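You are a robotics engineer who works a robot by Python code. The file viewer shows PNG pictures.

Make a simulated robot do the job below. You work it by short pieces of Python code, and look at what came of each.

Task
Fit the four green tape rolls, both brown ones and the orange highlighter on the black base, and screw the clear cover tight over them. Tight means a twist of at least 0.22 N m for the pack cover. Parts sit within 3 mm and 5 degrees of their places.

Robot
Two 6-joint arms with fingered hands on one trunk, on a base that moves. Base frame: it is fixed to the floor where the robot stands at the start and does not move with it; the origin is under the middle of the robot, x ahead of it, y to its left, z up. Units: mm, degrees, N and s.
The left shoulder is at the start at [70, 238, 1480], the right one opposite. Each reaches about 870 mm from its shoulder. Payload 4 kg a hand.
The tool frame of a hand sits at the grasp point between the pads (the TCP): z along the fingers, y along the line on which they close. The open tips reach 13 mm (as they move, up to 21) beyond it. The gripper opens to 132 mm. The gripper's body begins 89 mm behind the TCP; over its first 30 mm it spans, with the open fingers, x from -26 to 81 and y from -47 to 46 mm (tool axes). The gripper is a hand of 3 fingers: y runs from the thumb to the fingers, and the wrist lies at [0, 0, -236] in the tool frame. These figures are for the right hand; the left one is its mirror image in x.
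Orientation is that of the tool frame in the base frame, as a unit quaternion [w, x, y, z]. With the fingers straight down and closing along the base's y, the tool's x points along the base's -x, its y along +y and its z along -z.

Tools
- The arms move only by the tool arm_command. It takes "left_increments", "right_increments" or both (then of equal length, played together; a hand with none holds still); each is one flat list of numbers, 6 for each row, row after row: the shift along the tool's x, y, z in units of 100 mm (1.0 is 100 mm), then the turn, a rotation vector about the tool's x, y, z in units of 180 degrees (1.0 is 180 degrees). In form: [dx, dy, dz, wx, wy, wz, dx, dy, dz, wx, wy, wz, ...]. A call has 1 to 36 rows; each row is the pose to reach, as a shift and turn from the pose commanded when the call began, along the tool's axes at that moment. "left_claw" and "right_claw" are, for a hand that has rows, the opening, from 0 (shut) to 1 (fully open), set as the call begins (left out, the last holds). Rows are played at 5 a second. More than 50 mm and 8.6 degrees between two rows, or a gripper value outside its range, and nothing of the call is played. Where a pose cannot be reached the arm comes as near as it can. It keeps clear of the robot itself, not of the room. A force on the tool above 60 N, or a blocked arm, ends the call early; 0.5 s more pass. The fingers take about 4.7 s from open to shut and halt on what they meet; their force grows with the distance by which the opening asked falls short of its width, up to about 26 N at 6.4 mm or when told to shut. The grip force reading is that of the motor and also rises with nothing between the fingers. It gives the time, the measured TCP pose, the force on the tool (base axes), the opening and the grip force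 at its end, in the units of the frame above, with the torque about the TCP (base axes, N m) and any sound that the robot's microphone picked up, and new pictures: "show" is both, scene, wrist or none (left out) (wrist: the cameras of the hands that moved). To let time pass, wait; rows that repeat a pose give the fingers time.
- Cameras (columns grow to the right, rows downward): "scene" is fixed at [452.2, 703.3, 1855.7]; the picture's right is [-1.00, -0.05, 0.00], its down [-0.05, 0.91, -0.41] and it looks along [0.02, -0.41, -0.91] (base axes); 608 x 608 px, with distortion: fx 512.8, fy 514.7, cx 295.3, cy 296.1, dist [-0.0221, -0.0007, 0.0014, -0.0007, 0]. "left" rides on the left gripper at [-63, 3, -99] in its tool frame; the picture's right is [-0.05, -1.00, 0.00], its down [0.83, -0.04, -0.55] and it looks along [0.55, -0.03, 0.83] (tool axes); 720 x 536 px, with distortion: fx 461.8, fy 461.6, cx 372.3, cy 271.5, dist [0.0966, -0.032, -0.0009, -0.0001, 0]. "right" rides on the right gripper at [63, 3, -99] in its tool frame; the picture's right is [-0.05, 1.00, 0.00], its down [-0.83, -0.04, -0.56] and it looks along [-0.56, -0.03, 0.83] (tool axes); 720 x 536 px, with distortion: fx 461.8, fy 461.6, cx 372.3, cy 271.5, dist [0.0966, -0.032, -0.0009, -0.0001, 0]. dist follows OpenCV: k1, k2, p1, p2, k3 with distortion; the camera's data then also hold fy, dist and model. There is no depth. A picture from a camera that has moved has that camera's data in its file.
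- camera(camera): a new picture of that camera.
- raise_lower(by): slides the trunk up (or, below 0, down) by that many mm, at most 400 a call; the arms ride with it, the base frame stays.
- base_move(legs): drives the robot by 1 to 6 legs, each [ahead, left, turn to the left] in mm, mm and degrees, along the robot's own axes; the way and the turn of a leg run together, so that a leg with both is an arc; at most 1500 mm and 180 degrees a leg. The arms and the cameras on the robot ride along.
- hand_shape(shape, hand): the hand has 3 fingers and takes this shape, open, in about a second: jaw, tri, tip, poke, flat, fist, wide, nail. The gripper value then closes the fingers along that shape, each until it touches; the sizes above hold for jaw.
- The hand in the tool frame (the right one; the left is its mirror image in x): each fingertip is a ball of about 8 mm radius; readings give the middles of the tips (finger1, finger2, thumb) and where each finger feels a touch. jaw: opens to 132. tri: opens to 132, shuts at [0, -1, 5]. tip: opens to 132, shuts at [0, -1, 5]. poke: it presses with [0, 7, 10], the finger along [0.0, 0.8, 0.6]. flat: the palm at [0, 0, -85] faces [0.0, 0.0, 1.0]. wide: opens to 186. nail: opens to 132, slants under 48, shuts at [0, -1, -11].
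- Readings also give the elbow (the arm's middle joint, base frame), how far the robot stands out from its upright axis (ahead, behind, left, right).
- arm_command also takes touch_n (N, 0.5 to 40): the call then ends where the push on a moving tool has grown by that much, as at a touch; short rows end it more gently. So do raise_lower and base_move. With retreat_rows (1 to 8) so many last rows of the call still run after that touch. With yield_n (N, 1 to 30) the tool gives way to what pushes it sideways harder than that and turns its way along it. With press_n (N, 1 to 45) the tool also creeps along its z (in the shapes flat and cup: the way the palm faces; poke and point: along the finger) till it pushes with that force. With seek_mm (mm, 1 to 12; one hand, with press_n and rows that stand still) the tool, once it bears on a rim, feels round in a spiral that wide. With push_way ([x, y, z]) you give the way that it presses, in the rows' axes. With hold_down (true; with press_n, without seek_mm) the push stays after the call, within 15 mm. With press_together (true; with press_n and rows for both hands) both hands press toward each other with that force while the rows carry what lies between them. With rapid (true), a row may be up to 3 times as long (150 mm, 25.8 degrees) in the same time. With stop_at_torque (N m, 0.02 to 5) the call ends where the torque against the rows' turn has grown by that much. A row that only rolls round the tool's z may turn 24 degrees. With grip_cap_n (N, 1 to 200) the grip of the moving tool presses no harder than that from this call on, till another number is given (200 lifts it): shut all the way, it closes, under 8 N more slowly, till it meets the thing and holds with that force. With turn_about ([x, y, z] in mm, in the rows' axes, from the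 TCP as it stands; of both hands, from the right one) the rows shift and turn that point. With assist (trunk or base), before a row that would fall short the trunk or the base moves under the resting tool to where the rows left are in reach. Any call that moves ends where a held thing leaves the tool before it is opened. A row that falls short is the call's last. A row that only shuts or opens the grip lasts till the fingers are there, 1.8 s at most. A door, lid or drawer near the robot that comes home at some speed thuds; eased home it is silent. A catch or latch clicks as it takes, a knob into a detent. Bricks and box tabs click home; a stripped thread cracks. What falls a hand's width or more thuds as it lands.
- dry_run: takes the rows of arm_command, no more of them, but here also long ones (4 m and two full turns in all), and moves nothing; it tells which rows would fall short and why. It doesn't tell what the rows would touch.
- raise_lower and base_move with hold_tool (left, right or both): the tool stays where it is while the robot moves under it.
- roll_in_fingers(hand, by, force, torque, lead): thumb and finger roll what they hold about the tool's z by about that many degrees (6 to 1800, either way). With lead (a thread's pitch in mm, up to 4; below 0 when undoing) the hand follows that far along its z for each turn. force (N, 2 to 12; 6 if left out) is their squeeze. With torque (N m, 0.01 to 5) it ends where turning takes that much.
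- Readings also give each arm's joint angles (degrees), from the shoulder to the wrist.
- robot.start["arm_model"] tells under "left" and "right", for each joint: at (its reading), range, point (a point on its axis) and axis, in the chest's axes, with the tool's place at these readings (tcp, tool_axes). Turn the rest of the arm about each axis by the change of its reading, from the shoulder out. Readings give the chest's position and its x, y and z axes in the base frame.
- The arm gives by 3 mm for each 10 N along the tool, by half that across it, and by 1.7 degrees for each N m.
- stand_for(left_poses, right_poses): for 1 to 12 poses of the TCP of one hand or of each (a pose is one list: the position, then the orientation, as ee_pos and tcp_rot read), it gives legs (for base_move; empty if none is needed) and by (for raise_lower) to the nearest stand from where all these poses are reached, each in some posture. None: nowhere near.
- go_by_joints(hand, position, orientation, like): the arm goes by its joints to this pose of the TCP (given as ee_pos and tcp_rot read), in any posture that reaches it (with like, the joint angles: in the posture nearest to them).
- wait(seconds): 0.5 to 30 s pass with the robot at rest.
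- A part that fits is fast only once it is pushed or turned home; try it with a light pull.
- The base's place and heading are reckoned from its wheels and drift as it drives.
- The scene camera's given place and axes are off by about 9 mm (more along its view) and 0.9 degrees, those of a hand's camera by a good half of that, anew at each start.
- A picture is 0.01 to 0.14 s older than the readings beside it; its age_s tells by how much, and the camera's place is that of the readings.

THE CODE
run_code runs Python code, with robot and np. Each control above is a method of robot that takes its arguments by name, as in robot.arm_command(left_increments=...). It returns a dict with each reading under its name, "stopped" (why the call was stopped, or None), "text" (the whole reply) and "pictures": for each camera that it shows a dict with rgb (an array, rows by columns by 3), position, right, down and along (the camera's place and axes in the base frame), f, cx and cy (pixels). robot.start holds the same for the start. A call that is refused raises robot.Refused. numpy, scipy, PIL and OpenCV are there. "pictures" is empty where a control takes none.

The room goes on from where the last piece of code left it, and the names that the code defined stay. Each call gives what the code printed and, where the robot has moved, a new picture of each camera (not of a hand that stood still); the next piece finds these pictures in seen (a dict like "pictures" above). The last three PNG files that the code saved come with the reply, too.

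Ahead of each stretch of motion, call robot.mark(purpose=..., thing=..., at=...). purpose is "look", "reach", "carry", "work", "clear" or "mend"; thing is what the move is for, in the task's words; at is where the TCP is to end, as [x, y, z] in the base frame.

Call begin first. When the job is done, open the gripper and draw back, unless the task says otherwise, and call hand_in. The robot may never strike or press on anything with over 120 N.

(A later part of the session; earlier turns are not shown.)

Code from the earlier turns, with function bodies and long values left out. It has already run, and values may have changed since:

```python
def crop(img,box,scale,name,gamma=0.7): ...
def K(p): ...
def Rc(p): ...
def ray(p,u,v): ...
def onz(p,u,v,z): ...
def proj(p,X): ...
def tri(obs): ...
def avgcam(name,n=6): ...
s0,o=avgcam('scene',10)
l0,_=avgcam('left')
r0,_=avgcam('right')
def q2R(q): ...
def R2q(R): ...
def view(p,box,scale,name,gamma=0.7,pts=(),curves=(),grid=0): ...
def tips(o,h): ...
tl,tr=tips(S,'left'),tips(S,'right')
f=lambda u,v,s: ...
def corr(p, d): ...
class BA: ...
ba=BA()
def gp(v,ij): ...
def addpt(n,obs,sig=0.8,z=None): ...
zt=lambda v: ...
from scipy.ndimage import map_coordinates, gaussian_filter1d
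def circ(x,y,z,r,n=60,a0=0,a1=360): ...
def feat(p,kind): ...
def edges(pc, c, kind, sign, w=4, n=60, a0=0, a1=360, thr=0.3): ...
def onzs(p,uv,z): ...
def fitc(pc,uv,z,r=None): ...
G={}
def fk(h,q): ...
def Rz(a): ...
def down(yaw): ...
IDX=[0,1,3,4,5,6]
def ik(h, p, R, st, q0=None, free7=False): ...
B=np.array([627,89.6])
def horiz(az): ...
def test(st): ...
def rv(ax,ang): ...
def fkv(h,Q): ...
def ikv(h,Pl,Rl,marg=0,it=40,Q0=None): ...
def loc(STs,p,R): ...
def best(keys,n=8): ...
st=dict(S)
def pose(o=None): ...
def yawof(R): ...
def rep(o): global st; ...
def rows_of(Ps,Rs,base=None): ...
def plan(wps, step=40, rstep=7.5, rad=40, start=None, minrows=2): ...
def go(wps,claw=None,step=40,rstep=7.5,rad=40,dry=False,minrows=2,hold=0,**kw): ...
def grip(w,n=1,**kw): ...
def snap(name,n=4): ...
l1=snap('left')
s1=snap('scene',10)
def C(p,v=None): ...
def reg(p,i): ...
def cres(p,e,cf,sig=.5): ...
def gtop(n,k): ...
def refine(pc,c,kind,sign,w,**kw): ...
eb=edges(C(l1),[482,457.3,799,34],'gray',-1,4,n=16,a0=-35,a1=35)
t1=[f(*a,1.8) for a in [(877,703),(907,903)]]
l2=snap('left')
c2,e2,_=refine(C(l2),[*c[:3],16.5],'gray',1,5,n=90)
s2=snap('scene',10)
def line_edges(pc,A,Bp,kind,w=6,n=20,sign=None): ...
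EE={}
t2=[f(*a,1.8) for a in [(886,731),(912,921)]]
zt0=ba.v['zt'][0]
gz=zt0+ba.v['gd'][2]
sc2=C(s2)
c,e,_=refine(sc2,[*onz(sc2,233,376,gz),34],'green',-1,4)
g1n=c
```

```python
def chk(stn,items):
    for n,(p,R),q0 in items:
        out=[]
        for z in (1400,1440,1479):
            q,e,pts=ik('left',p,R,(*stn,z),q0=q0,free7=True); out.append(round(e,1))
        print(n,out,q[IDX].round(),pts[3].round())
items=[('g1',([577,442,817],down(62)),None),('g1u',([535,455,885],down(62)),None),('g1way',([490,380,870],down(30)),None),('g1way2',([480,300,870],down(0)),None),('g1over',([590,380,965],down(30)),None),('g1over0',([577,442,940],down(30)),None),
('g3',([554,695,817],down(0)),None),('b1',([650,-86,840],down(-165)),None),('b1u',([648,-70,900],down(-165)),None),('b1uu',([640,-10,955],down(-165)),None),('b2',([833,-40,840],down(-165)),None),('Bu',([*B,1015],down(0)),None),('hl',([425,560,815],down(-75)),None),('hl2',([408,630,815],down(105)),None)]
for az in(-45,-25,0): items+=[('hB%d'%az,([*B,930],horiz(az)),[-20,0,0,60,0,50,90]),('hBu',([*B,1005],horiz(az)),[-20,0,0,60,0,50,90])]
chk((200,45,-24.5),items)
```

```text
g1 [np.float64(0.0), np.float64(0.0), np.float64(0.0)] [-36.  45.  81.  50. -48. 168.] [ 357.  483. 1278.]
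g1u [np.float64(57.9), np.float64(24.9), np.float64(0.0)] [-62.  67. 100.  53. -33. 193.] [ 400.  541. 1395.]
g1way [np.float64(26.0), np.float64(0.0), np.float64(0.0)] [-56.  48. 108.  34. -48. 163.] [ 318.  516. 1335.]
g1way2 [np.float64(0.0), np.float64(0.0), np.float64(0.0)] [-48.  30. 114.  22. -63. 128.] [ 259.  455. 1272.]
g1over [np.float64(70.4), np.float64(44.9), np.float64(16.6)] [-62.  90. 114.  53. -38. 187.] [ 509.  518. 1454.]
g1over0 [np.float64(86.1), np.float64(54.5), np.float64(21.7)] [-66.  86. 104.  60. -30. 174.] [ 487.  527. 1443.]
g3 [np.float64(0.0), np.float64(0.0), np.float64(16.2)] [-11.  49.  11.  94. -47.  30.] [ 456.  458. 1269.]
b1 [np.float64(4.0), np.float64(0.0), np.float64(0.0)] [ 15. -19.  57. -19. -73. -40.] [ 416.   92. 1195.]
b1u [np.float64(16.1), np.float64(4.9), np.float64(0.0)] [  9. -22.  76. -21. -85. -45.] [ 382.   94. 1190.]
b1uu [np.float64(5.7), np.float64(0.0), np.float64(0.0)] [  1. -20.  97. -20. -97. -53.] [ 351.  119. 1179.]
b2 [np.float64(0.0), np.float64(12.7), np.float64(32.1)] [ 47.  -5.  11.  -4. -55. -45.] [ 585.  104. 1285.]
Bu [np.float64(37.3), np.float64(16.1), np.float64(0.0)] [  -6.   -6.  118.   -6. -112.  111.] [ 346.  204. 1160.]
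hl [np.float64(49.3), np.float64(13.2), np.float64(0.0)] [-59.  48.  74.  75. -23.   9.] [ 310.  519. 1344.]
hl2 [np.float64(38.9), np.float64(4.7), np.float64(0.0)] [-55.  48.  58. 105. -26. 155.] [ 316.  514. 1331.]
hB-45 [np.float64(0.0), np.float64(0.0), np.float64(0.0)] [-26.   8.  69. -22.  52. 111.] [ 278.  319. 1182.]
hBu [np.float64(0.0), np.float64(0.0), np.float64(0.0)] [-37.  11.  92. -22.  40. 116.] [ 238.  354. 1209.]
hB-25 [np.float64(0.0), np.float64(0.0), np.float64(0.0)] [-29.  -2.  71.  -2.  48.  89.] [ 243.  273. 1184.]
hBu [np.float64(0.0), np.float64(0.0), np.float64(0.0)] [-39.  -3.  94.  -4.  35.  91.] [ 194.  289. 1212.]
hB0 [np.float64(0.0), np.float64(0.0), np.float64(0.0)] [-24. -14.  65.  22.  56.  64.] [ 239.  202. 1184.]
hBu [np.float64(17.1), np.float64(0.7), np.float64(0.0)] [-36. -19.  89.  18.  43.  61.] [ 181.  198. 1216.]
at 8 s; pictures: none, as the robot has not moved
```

```python
items=[('hold',([535,455,872],down(25)),None),('g1a',([577,442,860],down(56)),None),('g1',([577,442,817],down(56)),None),('g1way',([490,380,865],down(25)),None),('g1way2',([480,300,870],down(0)),None),
('g3',([554,695,817],down(0)),None),('g3u',([554,695,880],down(0)),None),('g2',([598,578,817],down(0)),None),('b1',([650,-86,840],down(-165)),None),('b1u',([650,-86,885],down(-165)),None),('b1uu',([640,-20,955],down(-165)),None),('b2',([833,-40,840],down(-165)),None),('b2u',([833,-40,910],down(-165)),None),('Bu',([*B,1015],down(0)),None),('hl',([425,560,815],down(-75)),None),('hl2',([408,630,815],down(105)),None),('cov',([599,329,945],down(-20)),None),('covu',([610,220,1010],down(-20)),None)]
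def chk(stn,items):
    for n,(p,R),q0 in items:
        out=[]
        for z in (1400,1440,1479):
            q,e,pts=ik('left',p,R,(*stn,z),q0=q0,free7=True); out.append(round(float(e),1))
        print(n,out,q[IDX].round(),pts[3].round())
chk((190,15,-22),items)
```

```text
hold [42.2, 8.0, 0.0] [-53.  62.  92.  60. -38. 140.] [ 357.  510. 1365.]
g1a [15.1, 0.0, 0.0] [-40.  55.  86.  57. -48. 164.] [ 355.  487. 1318.]
g1 [0.0, 0.0, 0.0] [-31.  45.  76.  53. -50. 155.] [ 347.  454. 1270.]
g1way [24.2, 0.0, 0.0] [-53.  51. 104.  40. -47. 151.] [ 305.  493. 1333.]
g1way2 [0.0, 0.0, 0.0] [-47.  35. 112.  27. -62. 126.] [ 257.  445. 1279.]
g3 [0.0, 14.3, 35.0] [ -7.  51.  11.  89. -47.  31.] [ 443.  437. 1274.]
g3u [0.0, 0.0, 2.5] [ -8.  56.  11.  92. -55.  30.] [ 450.  453. 1297.]
g2 [0.0, 0.0, 0.0] [-16.  49.  40.  75. -49.  62.] [ 408.  443. 1268.]
b1 [0.0, 0.0, 0.0] [ 14. -18.  58. -18. -74. -43.] [ 405.   78. 1192.]
b1u [10.2, 0.0, 0.0] [ 11. -20.  70. -20. -82. -46.] [ 385.   73. 1191.]
b1uu [0.7, 0.0, 0.0] [  2. -19.  95. -19. -98. -55.] [ 346.   98. 1177.]
b2 [0.0, 16.2, 35.5] [ 47.  -4.  11.  -3. -55. -48.] [ 574.   92. 1285.]
b2u [0.0, 0.0, 2.2] [ 53.  -4.  11.  -3. -64. -48.] [ 590.   84. 1312.]
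Bu [44.7, 18.4, 0.0] [  -5.   -2.  117.   -2. -113.  111.] [ 345.  200. 1158.]
hl [36.2, 0.6, 0.0] [-54.  50.  68.  83. -27.  -1.] [ 299.  492. 1334.]
hl2 [22.5, 0.0, 0.0] [-47.  49.  49. 106. -32. 148.] [ 310.  483. 1314.]
cov [27.6, 2.7, 0.0] [-39.  61. 111.  50. -63. 112.] [ 382.  497. 1339.]
covu [0.0, 0.0, 0.0] [-21.  40. 124.  37. -96. 113.] [ 366.  422. 1239.]
at 8 s; pictures: none, as the robot has not moved
```

```python
robot.mark(purpose='mend',thing='green tape roll that slid away',at=[577,442,865])
go([([486,461,865],None),([526,455,876],down(25))],claw=90,step=25)
o=rep(robot.base_move(legs=[[186.4,51.2,-22.1]],hold_tool='left'))
print(o['robot x, y, heading'],o['right_ee_pos'])
```

```text
stop: None | p [524.4 453.8 875.1] yaw 25.2 zaxis [-0.003 -0.005 -1.   ] | w 86.2 ff 0.1 F [0.3, -1.1, -0.1] T [0.01, 0.03, 0.0] 
  tips [[-11.3, 52.9, 4.6], [12.2, 52.5, 5.1], [0.3, -54.4, 4.8]] q [31.5, 21.5, 0.0, 36.8, 19.5, -71.3, 96.9] chest [3.4, 2.0, 1479.3] t 9.2
   ["left joints allow a turn about the tool's z of: [270.0, -70.0]"]
stop: None | p [528.6 451.6 874.9] yaw 24.5 zaxis [-0.002 -0.    -1.   ] | w 86.3 ff 0.1 F [-0.6, -0.2, 0.4] T [-0.01, -0.04, 0.01] 
  tips [[-11.3, 52.9, 4.6], [12.2, 52.5, 5.1], [0.3, -54.4, 4.8]] q [-56.4, 64.0, 0.0, 94.2, 58.5, -35.7, 143.5] chest [195.8, 16.1, 1479.4] t 13.6
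   []
[190.3, 14.1, -22.3] [502.8, -368.2, 1031.8]
at 14 s; pictures: scene, right, left
```

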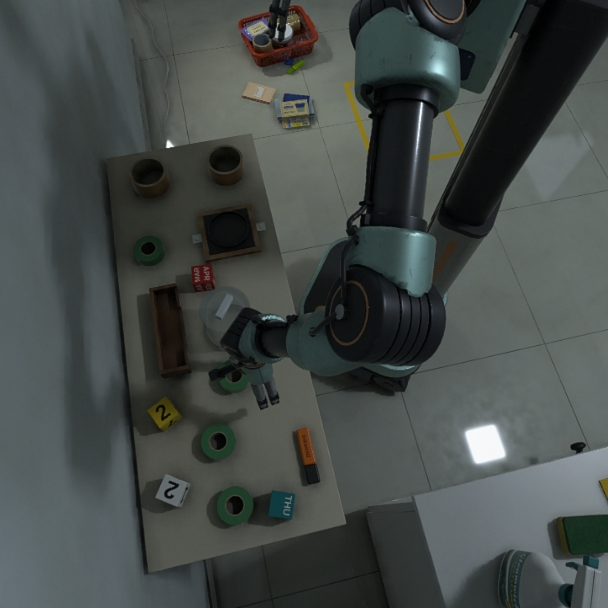

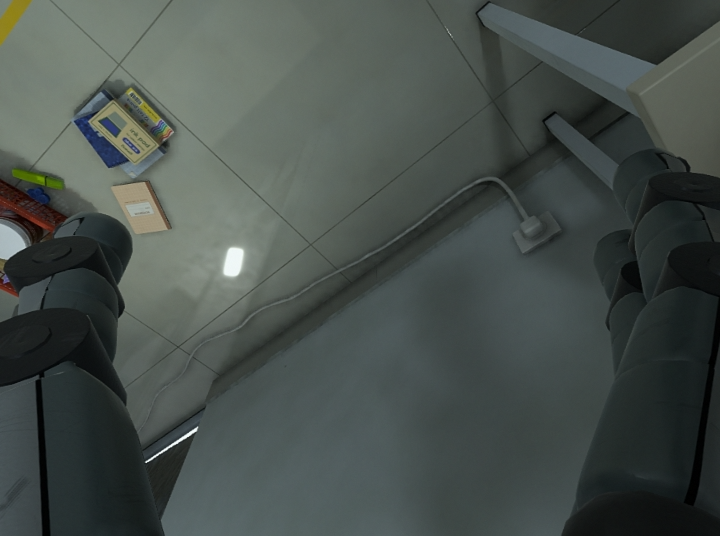

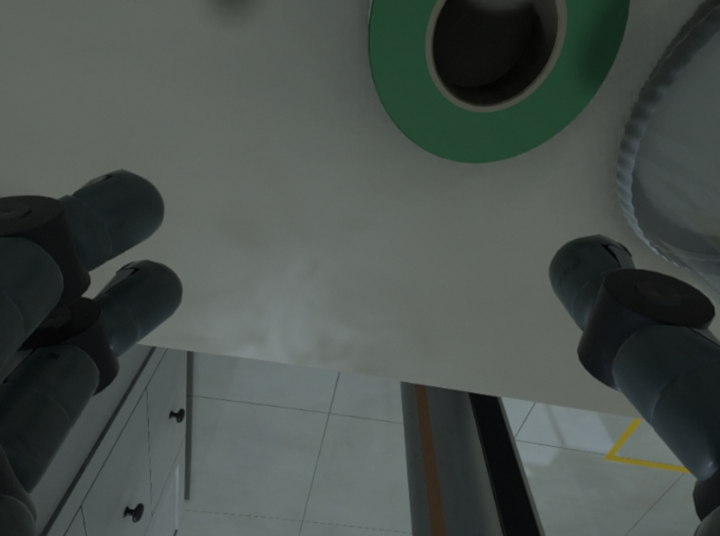

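```python
l3=snap('left'); r3=snap('right'); s3=snap('scene',6); print(s3['position'],s3['right'])
ba.add('drift',[0,0,0],[15,15,2])
for p in (l0,l1,l2,r0): p['old']=True
def C(p,v=None,nodrift=False):
    v=v or ba.v; q=corr(p,v[p['cam']])
    if 'id' in p: q=corr(q,v[p['id']])
    if (p.get('old') or p['cam']=='scene') and not nodrift:
        R=Rz(v['drift'][2]); c=np.array([600,300,0.])
        q['position']=R@(q['position']-c)+c+[*v['drift'][:2],0]
        for k in('right','down','along'): q[k]=R@q[k]
    return q
ba.res['tips_s']=lambda v:(proj(C(s0,v,True),np.vstack([tl[:2],tr[:2]]))-[(278.1,368),(292.7,368.7),(322.5,83.2),(312,82.7)])/0.7
ba.res['tips_l']=lambda v:(proj(C(l0,v,True),tl)-[(28,195),(61,285),(668,268)])/8
ba.res['tips_r']=lambda v:(proj(C(r0,v,True),tr)-[(648,181),(624,258),(98,241)])/5
reg(l3,'v3')
ba.add('g1n',g1n[:2],[30,30])
c,e,_=refine(C(s2),g1n,'green',-1,3); ba.res['s2g1']=cres(s2,e,gtop('g1n',0))
pc=C(l3); c0=onz(pc,497,38,gz); print(c0)
c,e,_=refine(pc,[*c0,33.7],'green',-1,14,n=90); print(c,_); ba.res['l3o']=cres(l3,e,gtop('g1n',0))
c,e2,_=refine(pc,[*c[:3],16.5],'gray',1,5,n=90); print(c,_); ba.res['l3i']=cres(l3,e2,gtop('g1n',1))
def addedge(nm,p,a,b):
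    pc=C(p); e=line_edges(pc,onz(pc,*a,799.6),onz(pc,*b,799.6),'gray',4,8)
    def fe(v,p=p,e=e):
        pc=C(p,v); X=onzs(pc,e,v['zt'][0]); an=np.radians(v['edge'][1]); d=np.linalg.norm(X-pc['position'],axis=1)
        return (X[:,0]*np.cos(an)+X[:,1]*np.sin(an)-v['edge'][0])*pc['f']/d/1.0
    ba.res['edge'+nm]=fe; return e
e3=addedge('l3',l3,(160,347),(570,408))
print([onz(pc,*a,0).round() for a in[(329,412),(514,438)]],[onz(C(r3),*a,0).round() for a in[(311,245),(493,100),(119,64)]])
print(gp(ba.v,[(-1,0),(-1,-1),(0,-1),(1,-1),(1,0)]).round())
view(pc,(0,0,720,536),2,'a.png',curves=[e,e2,e3],gamma=.6)
view(C(r3),(0,0,720,400),2,'b.png',gamma=.6)
```

```text
[ 452.2  703.3 1855.7] [-0.9986 -0.0536  0.    ]
[581.94171045 439.10838349 824.91538961]
[581.19473415 439.73124211 824.91538961  33.92964153] 0.01924031325277653
[580.87863061 439.57887041 824.91538961  16.50835478] 0.09282080558185157
[array([-509.,   56.,    0.]), array([-346., -526.,    0.])] [array([ 970., -782.,    0.]), array([ 807., -202.,    0.]), array([ 389., -941.,    0.])]
[[ -346.  -524.     0.]
 [ -185. -1101.     0.]
 [  392.  -941.     0.]
 [  969.  -781.     0.]
 [  809.  -204.     0.]]
at 14 s; pictures: a.png, b.png
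```

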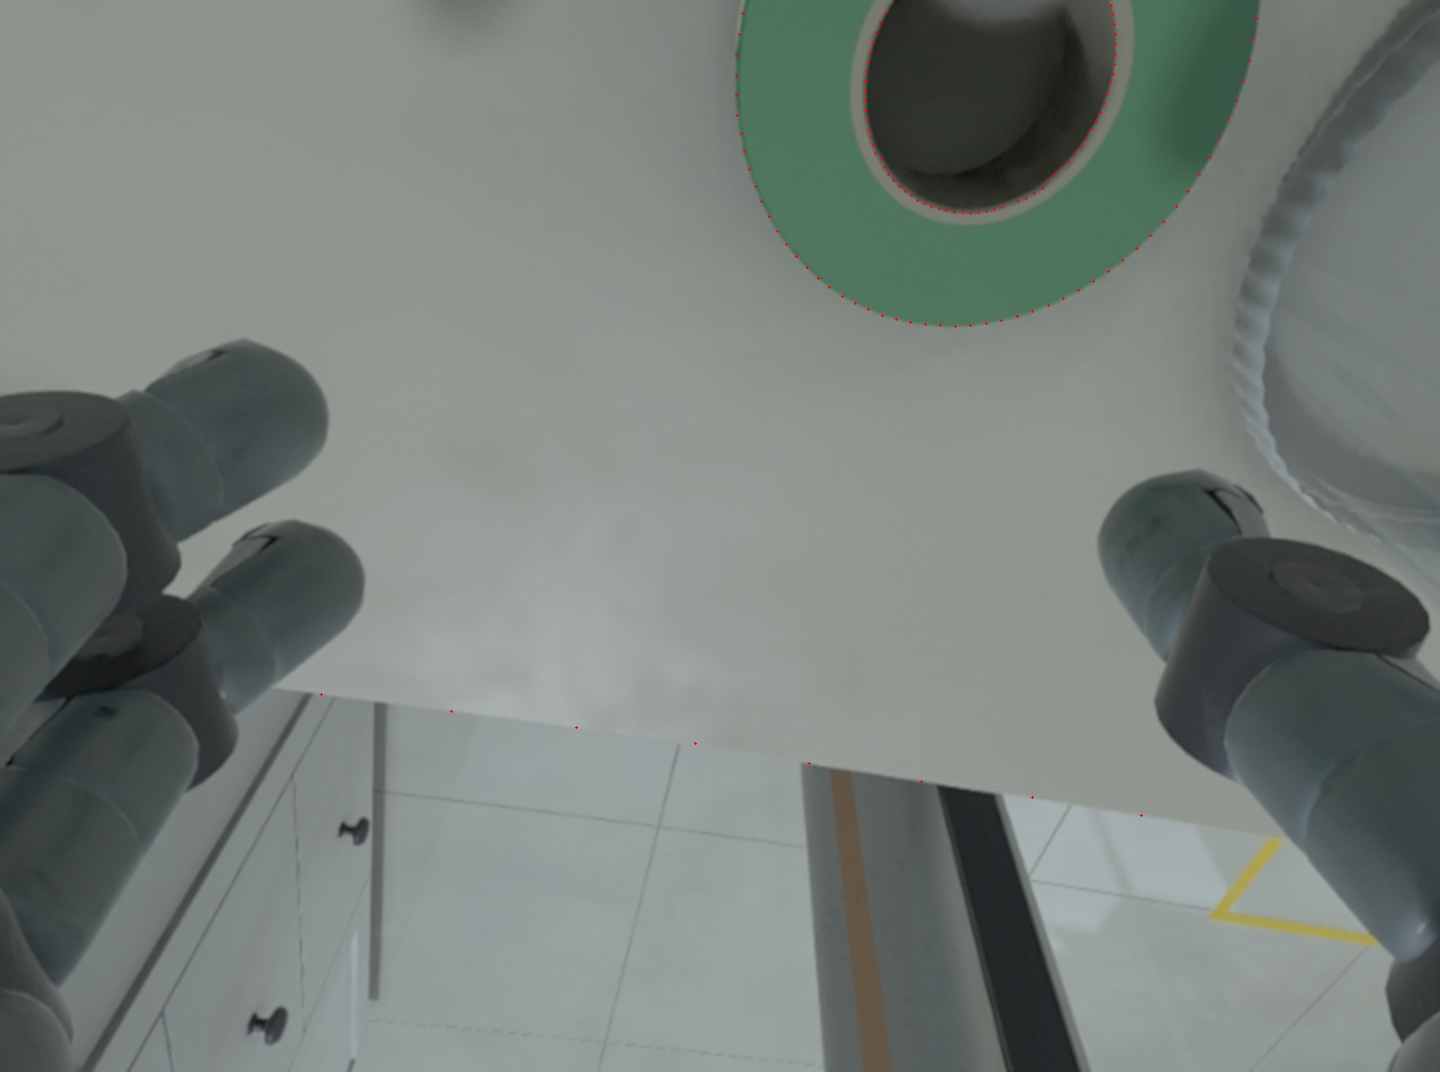

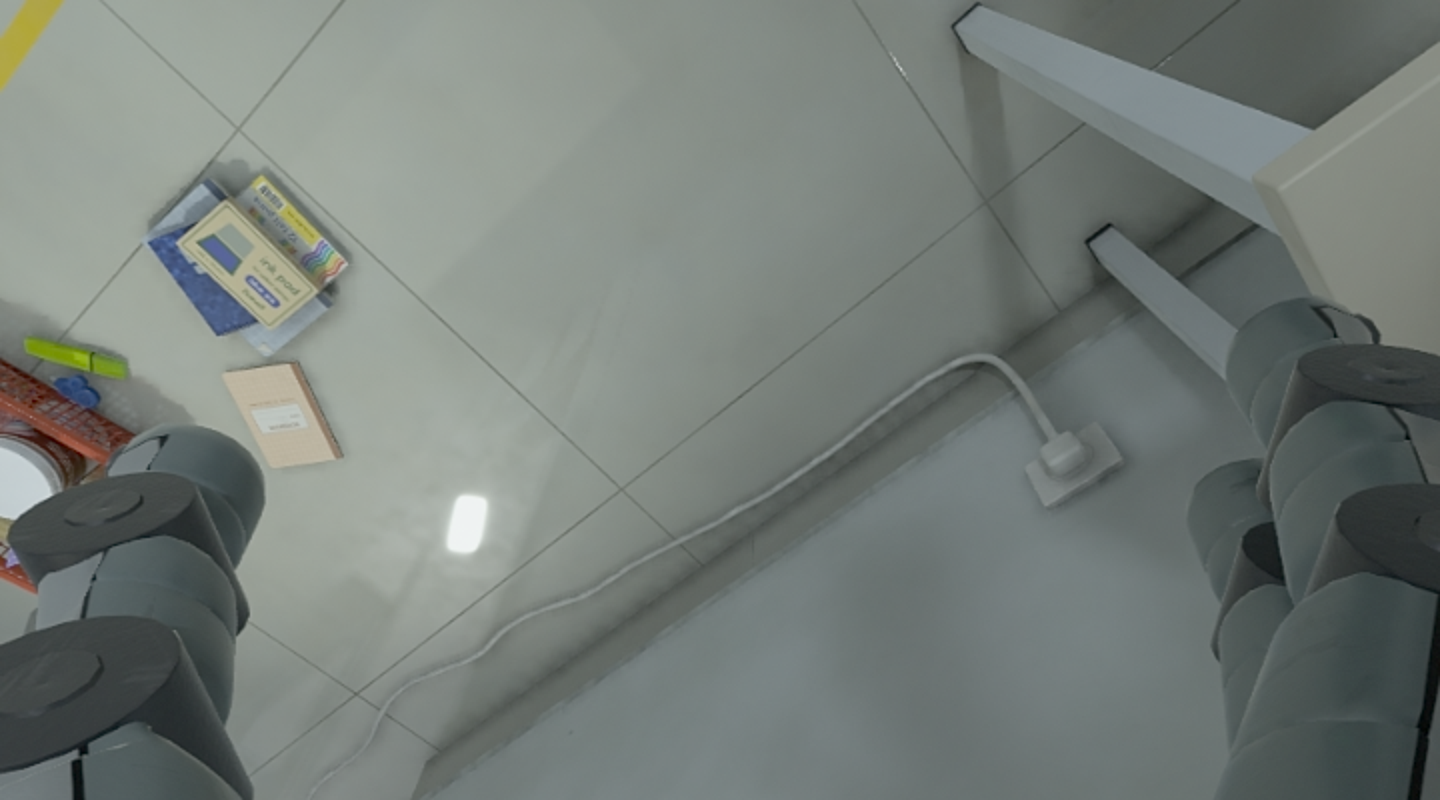

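```python
t3=[f(*a,2) for a in [(658,827)]]; t3r=[f(*a,2) for a in [(623,490),(987,201),(238,129),(356,694)]]
ba.res['gl3']=lambda v:(proj(C(l3,v),gp(v,[(-1,1)]))-t3)/1.0
ba.res['gr3']=lambda v:(proj(C(r3,v),gp(v,[(1,-1),(1,0),(0,-1),(1,-2)]))-t3r)/1.0
ba.res.pop('gl2')
def solve(keys=()):
    ba.solve(False)
    for n in ['left','zt','gd','drift',*keys]: print(n,ba.v[n].round(2),'+-',ba.sd[n].round(2))
    print({n:r for n,r in ((n,round(float(np.sqrt(np.mean(np.square(fn(ba.v))))),2)) for n,fn in ba.res.items()) if r>.7})
solve(['g1n'])
x,y=ba.v['g1n']
robot.mark(purpose='mend',thing='green tape roll that slid away',at=[float(x),float(y),819])
go([([x-8,y+3,862],down(54)),([x,y,845],None),([x,y,819],down(54))],step=22,rad=20)
l4=snap('left'); pc=C(l4); gz=ba.v['zt'][0]+ba.v['gd'][2]
c,e,_=refine(pc,[x,y,gz,33.7],'green',-1,12,n=90); print(c,_)
c2,e2,_=refine(pc,[*c[:3],16.5],'gray',1,5,n=90); print(c2,_)
p,R=pose(); print('in tool',R.T@(c[:3]-p))
view(pc,(0,0,720,536),1.8,'a.png',curves=[e,e2],pts=proj(pc,l4['tips']))
```

```text
left [ 1.71 -1.42  8.44  0.37  0.31  0.19] +- [0.82 0.87 1.08 0.09 0.12 0.13]
zt [799.28] +- [1.25]
gd [33.74 16.51 25.05] +- [0.14 0.07 0.61]
drift [ 2.46 -1.63 -0.25] +- [0.75 0.83 0.09]
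g1n [581.14 440.45] +- [0.94 0.86]
{'gs': 1.25, 'gl1': 0.98, 'gl3': 0.88}
stop: None | p [580.4 441.2 818.8] yaw 54.0 zaxis [ 0.002  0.001 -1.   ] | w 86.3 ff 0.1 F [0.4, -0.4, -0.1] T [-0.01, -0.01, -0.03] 
  tips [[-11.3, 52.9, 4.6], [12.2, 52.5, 5.1], [0.3, -54.4, 4.8]] q [-31.7, 45.8, 0.0, 76.5, 53.2, -49.3, 153.7] chest [194.8, 14.8, 1481.6] t 15.5
   ["left joints allow a turn about the tool's z of: [320.0, -10.0]"]
[582.89865635 440.92532574 824.33444036  34.1748377 ] 0.061239980561648366
[582.59493422 440.83458936 824.33444036  16.85808336] 0.1586932620202237
in tool [-1.25626597 -2.18795679 -5.53022608]
at 16 s; pictures: scene, left, a.png
```

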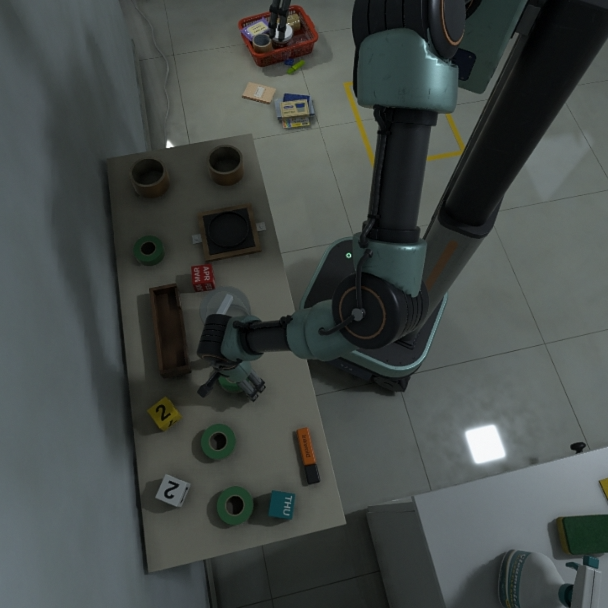

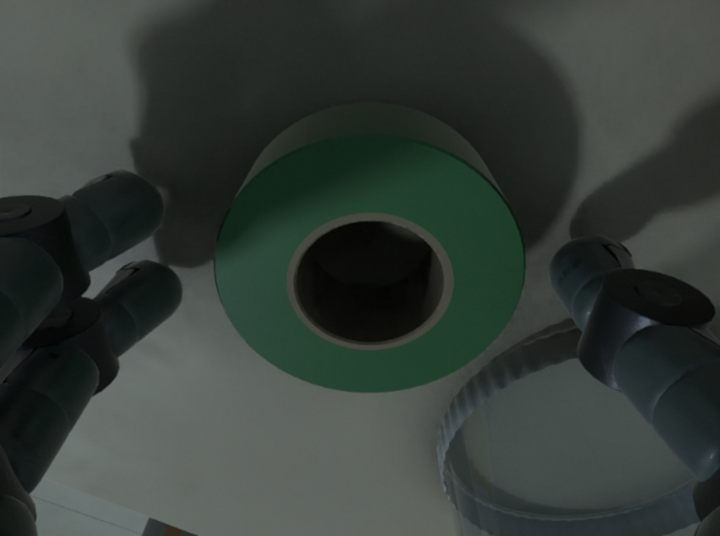

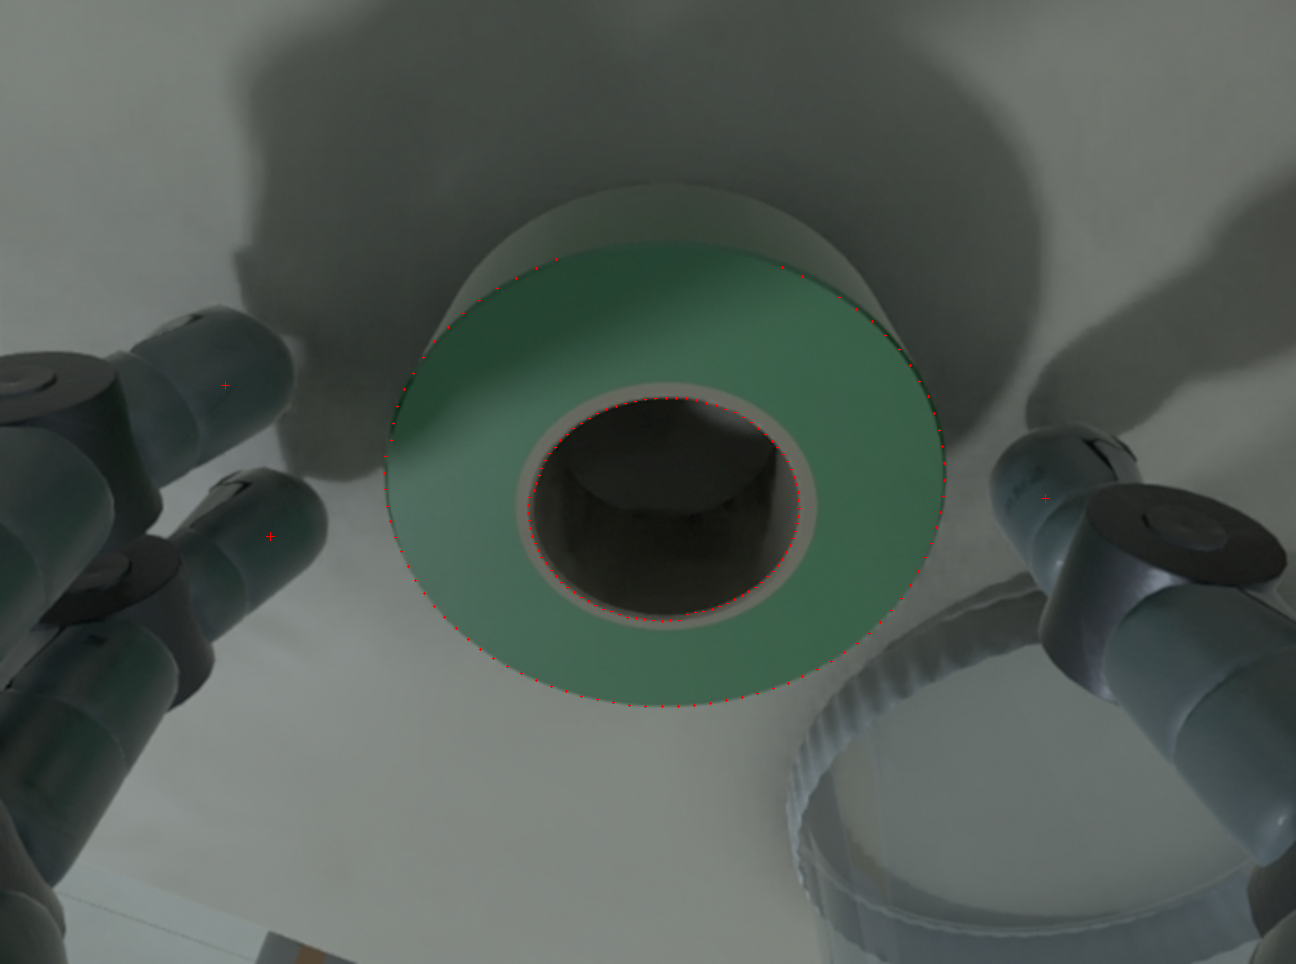

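```python
reg(l4,'v4'); ba.res['l4o']=cres(l4,e,gtop('g1n',0)); ba.res['l4i']=cres(l4,e2,gtop('g1n',1))
solve(['g1n']); p,R=pose(); gz=ba.v['zt'][0]+ba.v['gd'][2]; print('in tool',R.T@(np.r_[ba.v['g1n'],gz]-p))
grip(62,grip_cap_n=7)
l5=snap('left'); pc=C(l5)
c,e,_=refine(pc,[*ba.v['g1n'],gz,33.9],'green',-1,14,n=90); print(c,_)
p,R=pose(); print('in tool',R.T@(c[:3]-p))
view(pc,(0,0,720,536),1.8,'a.png',curves=[e],pts=proj(pc,l5['tips']))
```

```text
left [ 0.6  -1.55  8.33  0.35  0.31  0.18] +- [0.75 0.81 1.04 0.08 0.11 0.12]
zt [799.49] +- [1.25]
gd [33.71 16.54 25.23] +- [0.13 0.06 0.59]
drift [ 2.81 -1.07 -0.25] +- [0.76 0.81 0.09]
g1n [581.58 441.87] +- [0.79 0.73]
{'gs': 1.21, 'tips_l': 0.8, 'gl1': 0.96, 'l4i': 0.84}
in tool [-1.24507779 -0.56303906 -5.91956628]
stop: None | p [580.4 441.4 819. ] yaw 54.0 zaxis [ 0.002  0.001 -1.   ] | w 62.2 ff 2.5 F [-0.1, 0.6, 0.3] T [0.05, 0.01, 0.0] 
  tips [[-12.1, 38.4, 4.8], [12.5, 39.3, 5.2], [0.1, -40.5, 4.6]] q [-31.8, 45.8, 0.0, 76.6, 53.1, -49.3, 153.8] chest [194.9, 14.8, 1481.6] t 17.4
   ['left_mean force: [-0.16, 0.09, 0.02]', 'left_touch: [[-10.3, 33.2, 5.3], [10.3, 33.1, 5.5], [0.1, -32.5, 4.1]]', "left joints allow a turn about the tool's z of: [320.0, -10.0]"]
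[579.99064101 443.18626886 824.72228442  34.08688943] 0.07463444074161174
in tool [-1.21473459  1.37589791 -5.72138052]
at 17 s; pictures: scene, left, a.png
```

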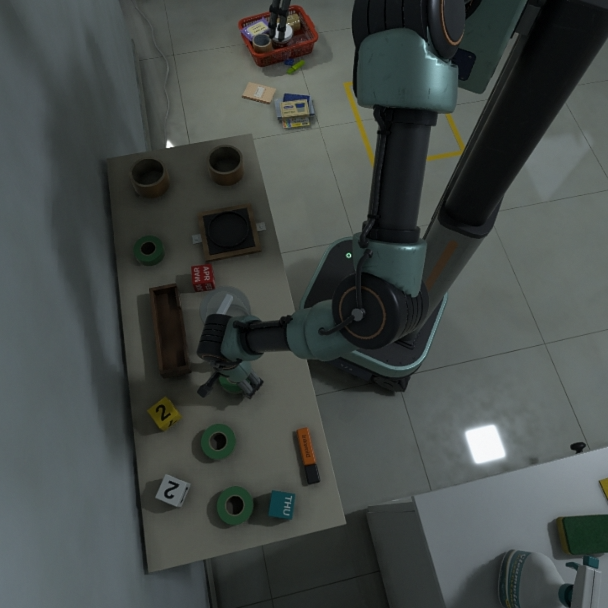

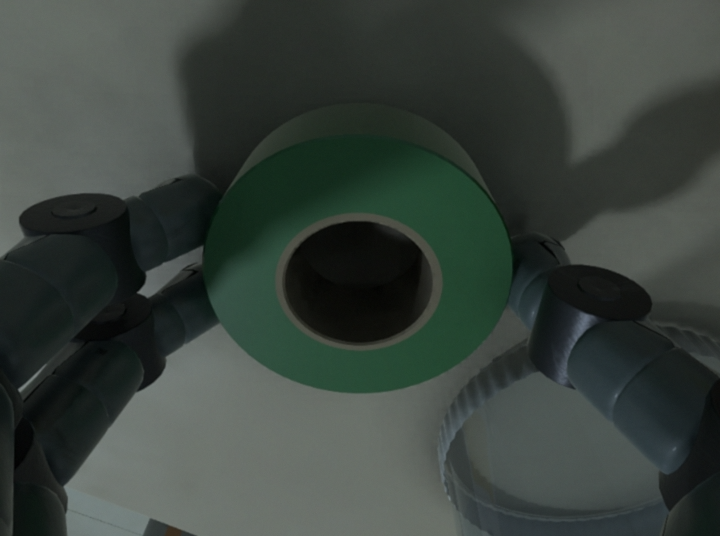

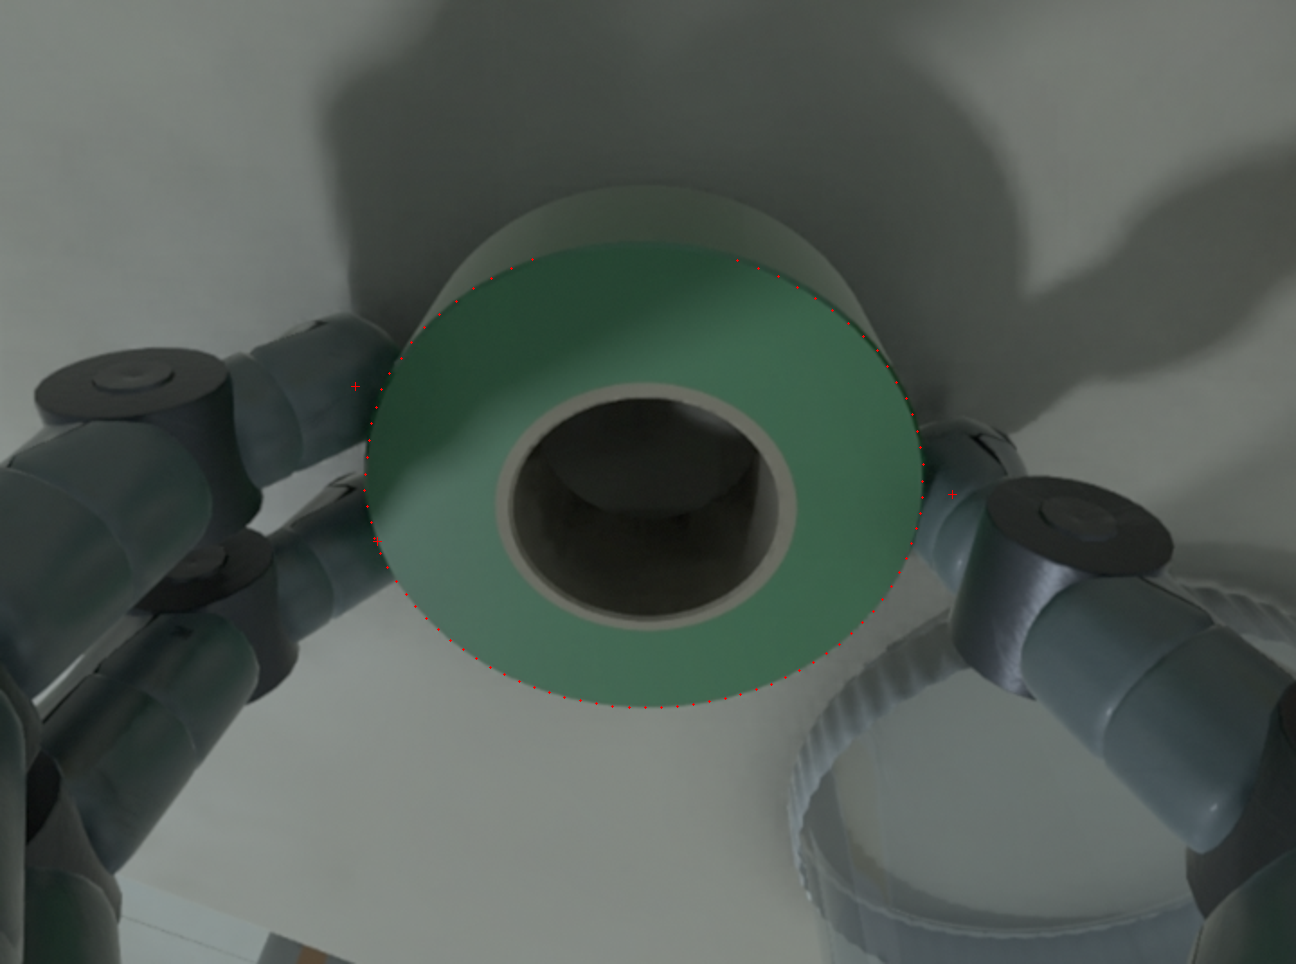

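```python
reg(l5,'v5'); ba.add('h1',c[:2],[10,10]); ba.res['l5o']=cres(l5,e,gtop('h1',0))
def intool(p,nm,zf,xy,sig):
    pp,R=p['pose']; return lambda v:((R.T@(np.r_[v[nm],zf(v)]-pp))[:2]-xy)/np.array(sig)
ba.res['h1t']=intool(l5,'h1',lambda v:v['zt'][0]+v['gd'][2],[0,1.0],[1,.5])
solve()
zt0=ba.v['zt'][0]; gz=zt0+ba.v['gd'][2]; sc0=C(s0)
for n in('g2','g3','g4'): G[n]=refine(sc0,[G[n][0]+3,G[n][1]-1,gz,16],'gray',1,3)[0]
for n in('b1','b2'): G[n]=refine(sc0,[G[n][0],G[n][1]-1,zt0+48,38],'gray',1,3)[0]
B=onz(sc0,228,228.1,zt0+16)[:2]; CV=onz(sc0,230.3,326.5,zt0)[:2]
print({k:v.round(1) for k,v in G.items()},B,CV)
OB={'cover':(*CV,54,zt0+110),'rib':(*CV,32,zt0+128)}
for n,uv in dict(red=(202.5,273),thu=(281.5,504.5),yel=(162,412),wht=(171.5,490.5)).items(): OB[n]=(*onz(sc0,*uv,zt0+45)[:2],33,zt0+47)
for i,t in enumerate(np.linspace(.08,.92,6)): OB['tray%d'%i]=(*onz(sc0,162.5+11*t,286+84*t,zt0+35)[:2],38,zt0+45)
for n in('g2','g3','g4'): OB[n]=(*G[n][:2],34,gz)
for n in('b1','b2'): OB[n]=(*G[n][:2],44,zt0+50)
print({k:np.round(v) for k,v in OB.items()})
def handpts(w):
    h=w/2+8.5; P=[]
    for sx,sy in((12,1),(-12,1),(0,-1)):
        for y,z in((h,5),(h+8,-14),(min(h+20,74),-40),(min(h+10,60),-65),(38,-90)): P.append([sx,sy*y,z,9 if z>0 else 11])
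    P+=[[x,y,-110,26] for x in(0,) for y in(-22,0,22)]+[[-66,3,-108,20],[-40,0,-115,15],[0,0,-150,40],[0,0,-190,45],[0,0,-236,62]]
    return np.array(P,float)
def clear(wps,w,held=None,skip=(),start=None,path=None,**kw):
    Ps,Rs=path or plan(wps,step=10,rstep=3,start=start,**kw); H=handpts(w)
    if held is not None: H=np.vstack([H,held])
    X=np.concatenate([p+H[:,:3]@R.T for p,R in zip(Ps,Rs)]); r=np.tile(H[:,3],len(Ps)); out={}
    for n,(x,y,rr,zz) in OB.items():
        if n in skip: continue
        dh=np.hypot(X[:,0]-x,X[:,1]-y)-rr; dz=X[:,2]-zz
        d=np.where((dh>0)&(dz>0),np.hypot(dh,dz),np.maximum(dh,dz))-r
        if d.min()<40: out[n]=(round(float(d.min())),Ps[d.argmin()//len(H)].round().tolist())
    an=np.radians(ba.v['edge'][1]); out['wall']=round(float((ba.v['edge'][0]+378-X[:,0]*np.cos(an)-X[:,1]*np.sin(an)-r).min()))
    print('clear',out)
def ringpts(r,z): return np.c_[circ(0,0,z,r,16),np.zeros(16)]
grip(59,grip_cap_n=6)
p,R=pose()
W=[([p[0],p[1],858],down(54)),([520,452,866],down(52)),([470,395,866],down(32)),([472,275,872],down(4)),([560,160,882],down(-14)),([*B,878],down(-22))]
clear(W,62,ringpts(34,20)); go(W,dry=True)
```

```text
left [ 0.86 -1.17  8.69  0.36  0.27  0.13] +- [0.53 0.78 1.01 0.08 0.1  0.12]
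zt [799.79] +- [1.22]
gd [33.67 16.52 25.27] +- [0.12 0.06 0.58]
drift [ 2.96 -1.34 -0.24] +- [0.7  0.79 0.08]
{'gs': 1.23, 'tips_l': 0.74, 'gl1': 0.97, 'l4i': 0.85, 'h1t': 0.89}
{'g1': array([484.6, 458.2, 823. ,  15.9]), 'g2': array([601.4, 577.4, 825.1,  15.9]), 'g3': array([557.9, 693.8, 825.1,  16.1]), 'g4': array([807.3, 155.5, 825.1,  15.7]), 'b1': array([650.8, -86.2, 847.8,  37.8]), 'b2': array([833.9, -40.6, 847.8,  37.8])} [628.3659855   88.88413124] [602.06900981 328.57495359]
{'cover': array([602., 329.,  54., 910.]), 'rib': array([602., 329.,  32., 928.]), 'red': array([669., 222.,  33., 847.]), 'thu': array([468., 689.,  33., 847.]), 'yel': array([715., 530.,  33., 847.]), 'wht': array([676., 674.,  33., 847.]), 'tray0': array([752., 270.,  38., 845.]), 'tray1': array([743., 302.,  38., 845.]), 'tray2': array([735., 335.,  38., 845.]), 'tray3': array([726., 366.,  38., 845.]), 'tray4': array([718., 397.,  38., 845.]), 'tray5': array([710., 427.,  38., 845.]), 'g2': array([601., 577.,  34., 825.]), 'g3': array([558., 694.,  34., 825.]), 'g4': array([807., 156.,  34., 825.]), 'b1': array([651., -86.,  44., 850.]), 'b2': array([834., -41.,  44., 850.])}
stop: None | p [580.4 441.4 819.1] yaw 54.0 zaxis [ 0.002  0.001 -1.   ] | w 61.6 ff 6.2 F [-1.0, -0.1, 0.2] T [-0.01, -0.04, 0.0] 
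  tips [[-12.1, 38.4, 4.8], [12.5, 39.3, 5.2], [0.1, -40.5, 4.6]] q [-31.8, 45.8, 0.0, 76.6, 53.1, -49.3, 153.8] chest [194.9, 14.8, 1481.6] t 18.0
   ['left_mean force: [0.08, 0.51, 0.22]', 'left_touch: [[-9.8, 33.0, 4.9], [9.9, 32.1, 5.3], [-0.4, -32.5, 3.9]]', "left joints allow a turn about the tool's z of: [320.0, -10.0]"]
clear {'cover': (16, [563.0, 444.0, 860.0]), 'rib': (38, [563.0, 444.0, 860.0]), 'tray5': (38, [580.0, 441.0, 823.0]), 'wall': 152}
17 every row is in reach
left fingertips at the last pose, as now bent (base frame): [[655.0, 120.0, 872.0], [632.0, 129.0, 872.0], [614.0, 52.0, 873.0]]
at 18 s; pictures: scene
```

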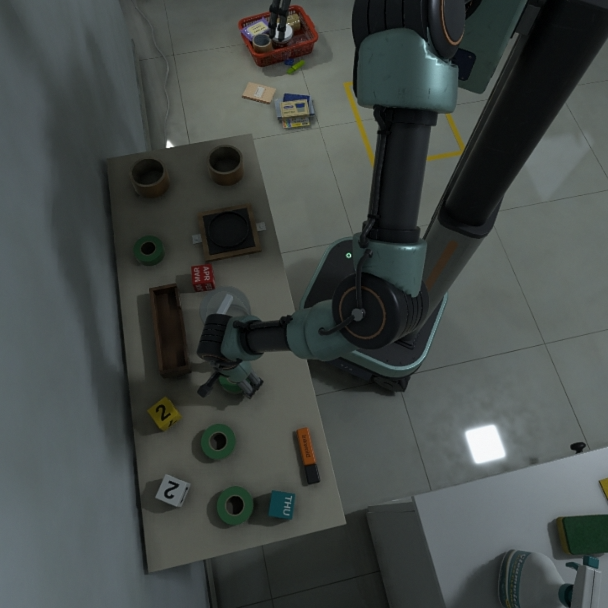

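```python
robot.mark(purpose='carry',thing='green tape roll',at=[float(B[0]),float(B[1]),826])
W=[([p[0]-1,p[1]+6,858],down(54)),([518,460,866],down(52)),([466,398,866],down(32)),([470,275,872],down(4)),([540,165,882],down(-14)),([B[0]-20,B[1]+8,885],down(-22))]
clear(W,62,ringpts(34,20)); go(W,step=35)
l6=snap('left',8); s6=snap('scene',10); pc=C(l6)
view(pc,(130,0,600,300),3,'a.png',curves=[proj(pc,circ(*B,zt0+z,r,90)) for z,r in((16,46),(16,49))],gamma=.45)
```

```text
clear {'cover': (18, [580.0, 442.0, 823.0]), 'rib': (40, [580.0, 442.0, 823.0]), 'tray5': (38, [580.0, 442.0, 823.0]), 'wall': 152}
stop: None | p [610.   97.6 883.5] yaw -21.9 zaxis [ 0.     0.002 -1.   ] | w 61.6 ff 6.2 F [0.6, -0.1, -0.4] T [-0.01, -0.01, -0.02] 
  tips [[-12.1, 38.4, 4.8], [12.5, 39.3, 5.2], [0.1, -40.5, 4.6]] q [-11.0, -0.6, 0.0, 99.3, -0.6, -88.3, 90.4] chest [194.2, 13.8, 1479.7] t 22.7
   ['left_touch: [[-10.3, 32.9, 5.0], [10.0, 33.2, 5.1], [0.5, -33.3, 4.4]]', "left joints allow a turn about the tool's z of: [260.0, -80.0]"]
at 23 s; pictures: scene, left, a.png
```

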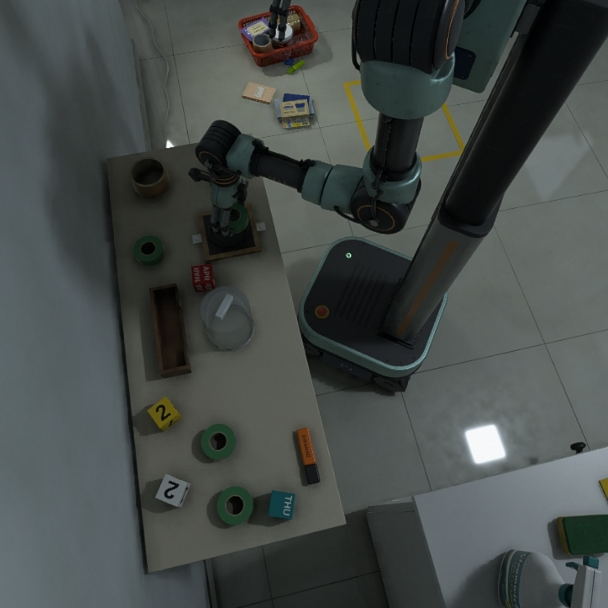

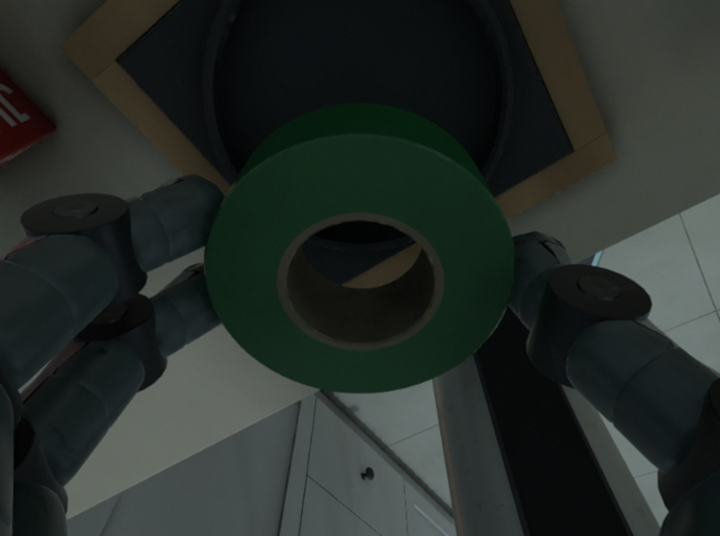

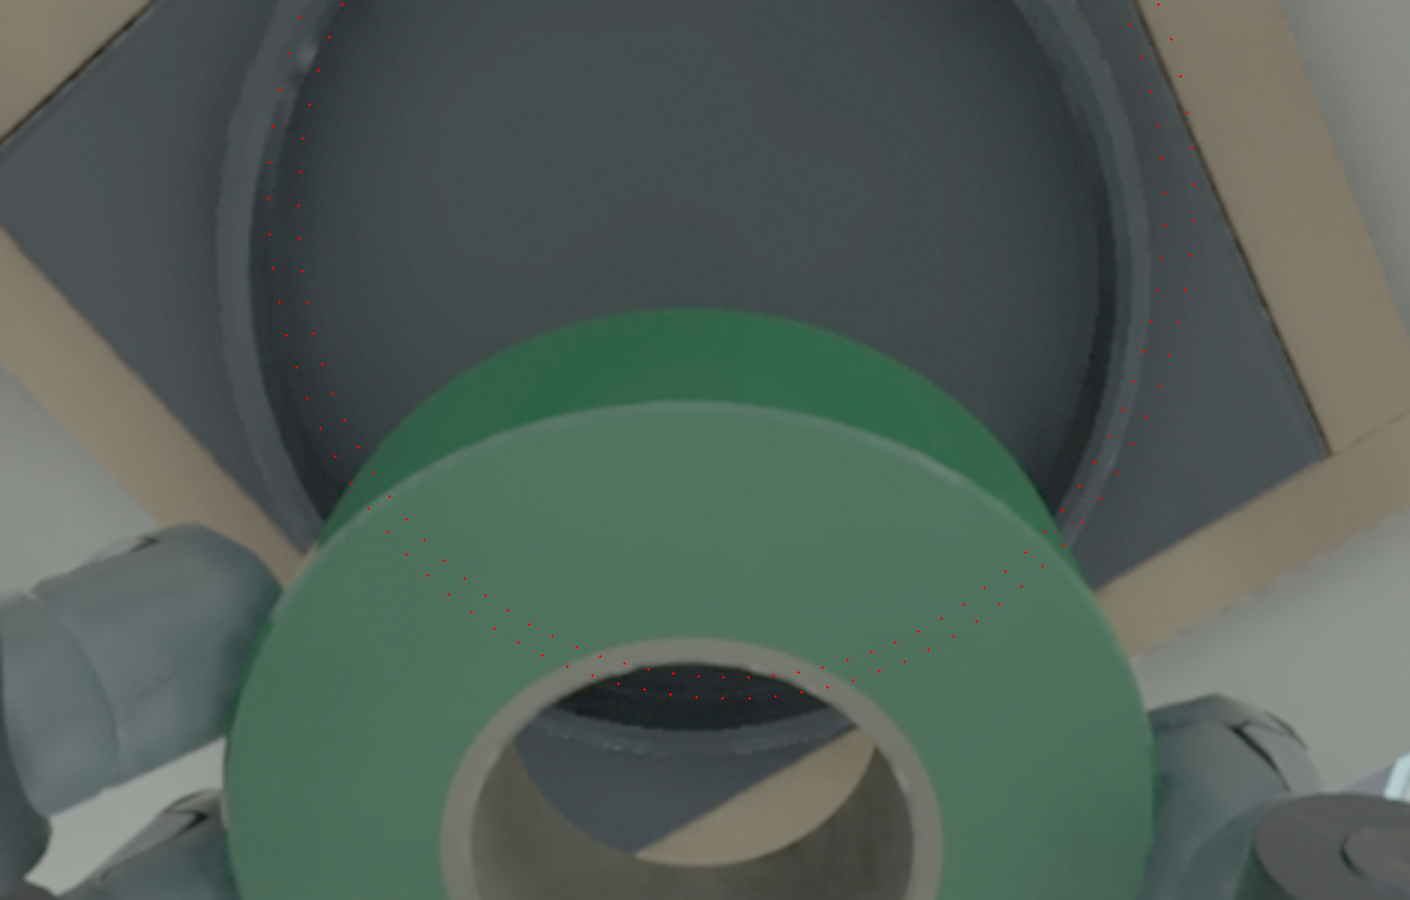

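```python
reg(l6,'v6')
g=lambda u,v:(130+u/3-.5,v/3-.5)
ein=np.array([g(*a) for a in [(248,270),(252,340),(272,430),(300,495),(262,160),(1130,270),(1124,360),(1100,450),(700,731),(620,726),(780,724)]])
eout=np.array([g(*a) for a in [(218,270),(223,350),(243,435),(275,505),(228,140),(252,60),(700,755),(620,749),(1150,270),(1143,170),(1115,70)]])
for z in(816,820,824): print(fitc(pc,ein,z),fitc(pc,eout,z))
e6=addedge('l6',l6,(90,507),(300,398)); addedge('l6b',l6,(620,243),(710,198))
ba.add('zf',[812],[10]); zf=lambda v:v['zf'][0]
h=lambda u,v:(190+u/14-.5,198+v/14-.5)
addpt('f1',[(s0,*h(922,681)),(l6,116,60)],z=zf)
addpt('f2',[(s0,*h(797,138)),(l6,573.5,151.3)],z=zf)
addpt('f3',[(s0,*h(1005,737)),(l6,62.5,46)],z=zf)
addpt('f4',[(s0,*h(848,66)),(l6,616,159)],z=zf)
solve(['zf','f1','f2','f3','f4','v6'])
pc=C(l6); sc0=C(s0); zt0=ba.v['zt'][0]
for z in(816,820,824): print(fitc(pc,ein,z),onz(sc0,228,228.1,z))
c,e,_=refine(pc,[*(pose()[0]+[0,0,6]),33.8],'green',-1,6,n=90); print(c)
hc=pose()[0]+pose()[1]@[0,1,-6]
view(C(s6),(195,185,275,265),12,'a.png',curves=[proj(C(s6),circ(*hc,34)),proj(C(s6),circ(*hc[:2],hc[2]-24.5,34))],gamma=.45)
view(pc,(0,0,720,300),2,'b.png',pts=proj(pc,[[*ba.v[k],ba.v['zf'][0]] for k in('f1','f2','f3','f4')]),gamma=.5)
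```

```text
(array([624.1313363 ,  95.10480146, 816.        ,  48.03602636]), 0.21704077959063994) (array([623.73846873,  95.80252506, 816.        ,  50.87726837]), 0.17396835166296398)
(array([625.1391916 ,  94.67463538, 820.        ,  46.82329643]), 0.21221301085387978) (array([624.75643837,  95.35465036, 820.        ,  49.59320383]), 0.1704116962985438)
(array([626.14705597,  94.24446294, 824.        ,  45.61056316]), 0.20738075559559377) (array([625.77441971,  94.90674439, 824.        ,  48.30912436]), 0.1668256337246632)
left [ 0.84 -1.2   9.65  0.38  0.23  0.33] +- [0.52 0.77 1.   0.08 0.1  0.1 ]
zt [798.66] +- [1.21]
gd [33.72 16.54 25.62] +- [0.12 0.06 0.58]
drift [ 3.41 -1.72 -0.13] +- [0.65 0.78 0.08]
zf [829.74] +- [2.75]
f1 [663.32 151.9 ] +- [0.74 1.43]
f2 [595.68  33.99] +- [1.4  1.19]
f3 [670.41 163.11] +- [0.77 1.62]
f4 [588.64  21.94] +- [1.52 1.39]
v6 [ 0.06 -0.17  0.58  0.06 -0.01  0.08] +- [0.39 0.39 0.54 0.08 0.08 0.08]
{'gs': 1.21, 'tips_l': 0.87, 'gl1': 0.86, 'gl3': 1.16, 'l4i': 0.84, 'f1': 28.37, 'f2': 1.96, 'f3': 34.34, 'f4': 1.9}
(array([624.0245451 ,  94.88192263, 816.        ,  47.59331077]), 0.21240645730297558) [629.39676556  89.13811074 816.        ]
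(array([625.0271355 ,  94.45793474, 820.        ,  46.38115533]), 0.20765459553099674) [628.74140524  91.43071408 820.        ]
(array([626.02973589,  94.03393932, 824.        ,  45.16899554]), 0.20289671119797958) [628.08604492  93.72331742 824.        ]
[608.32623267  99.29979403 889.5         33.51009658]
at 23 s; pictures: a.png, b.png
```

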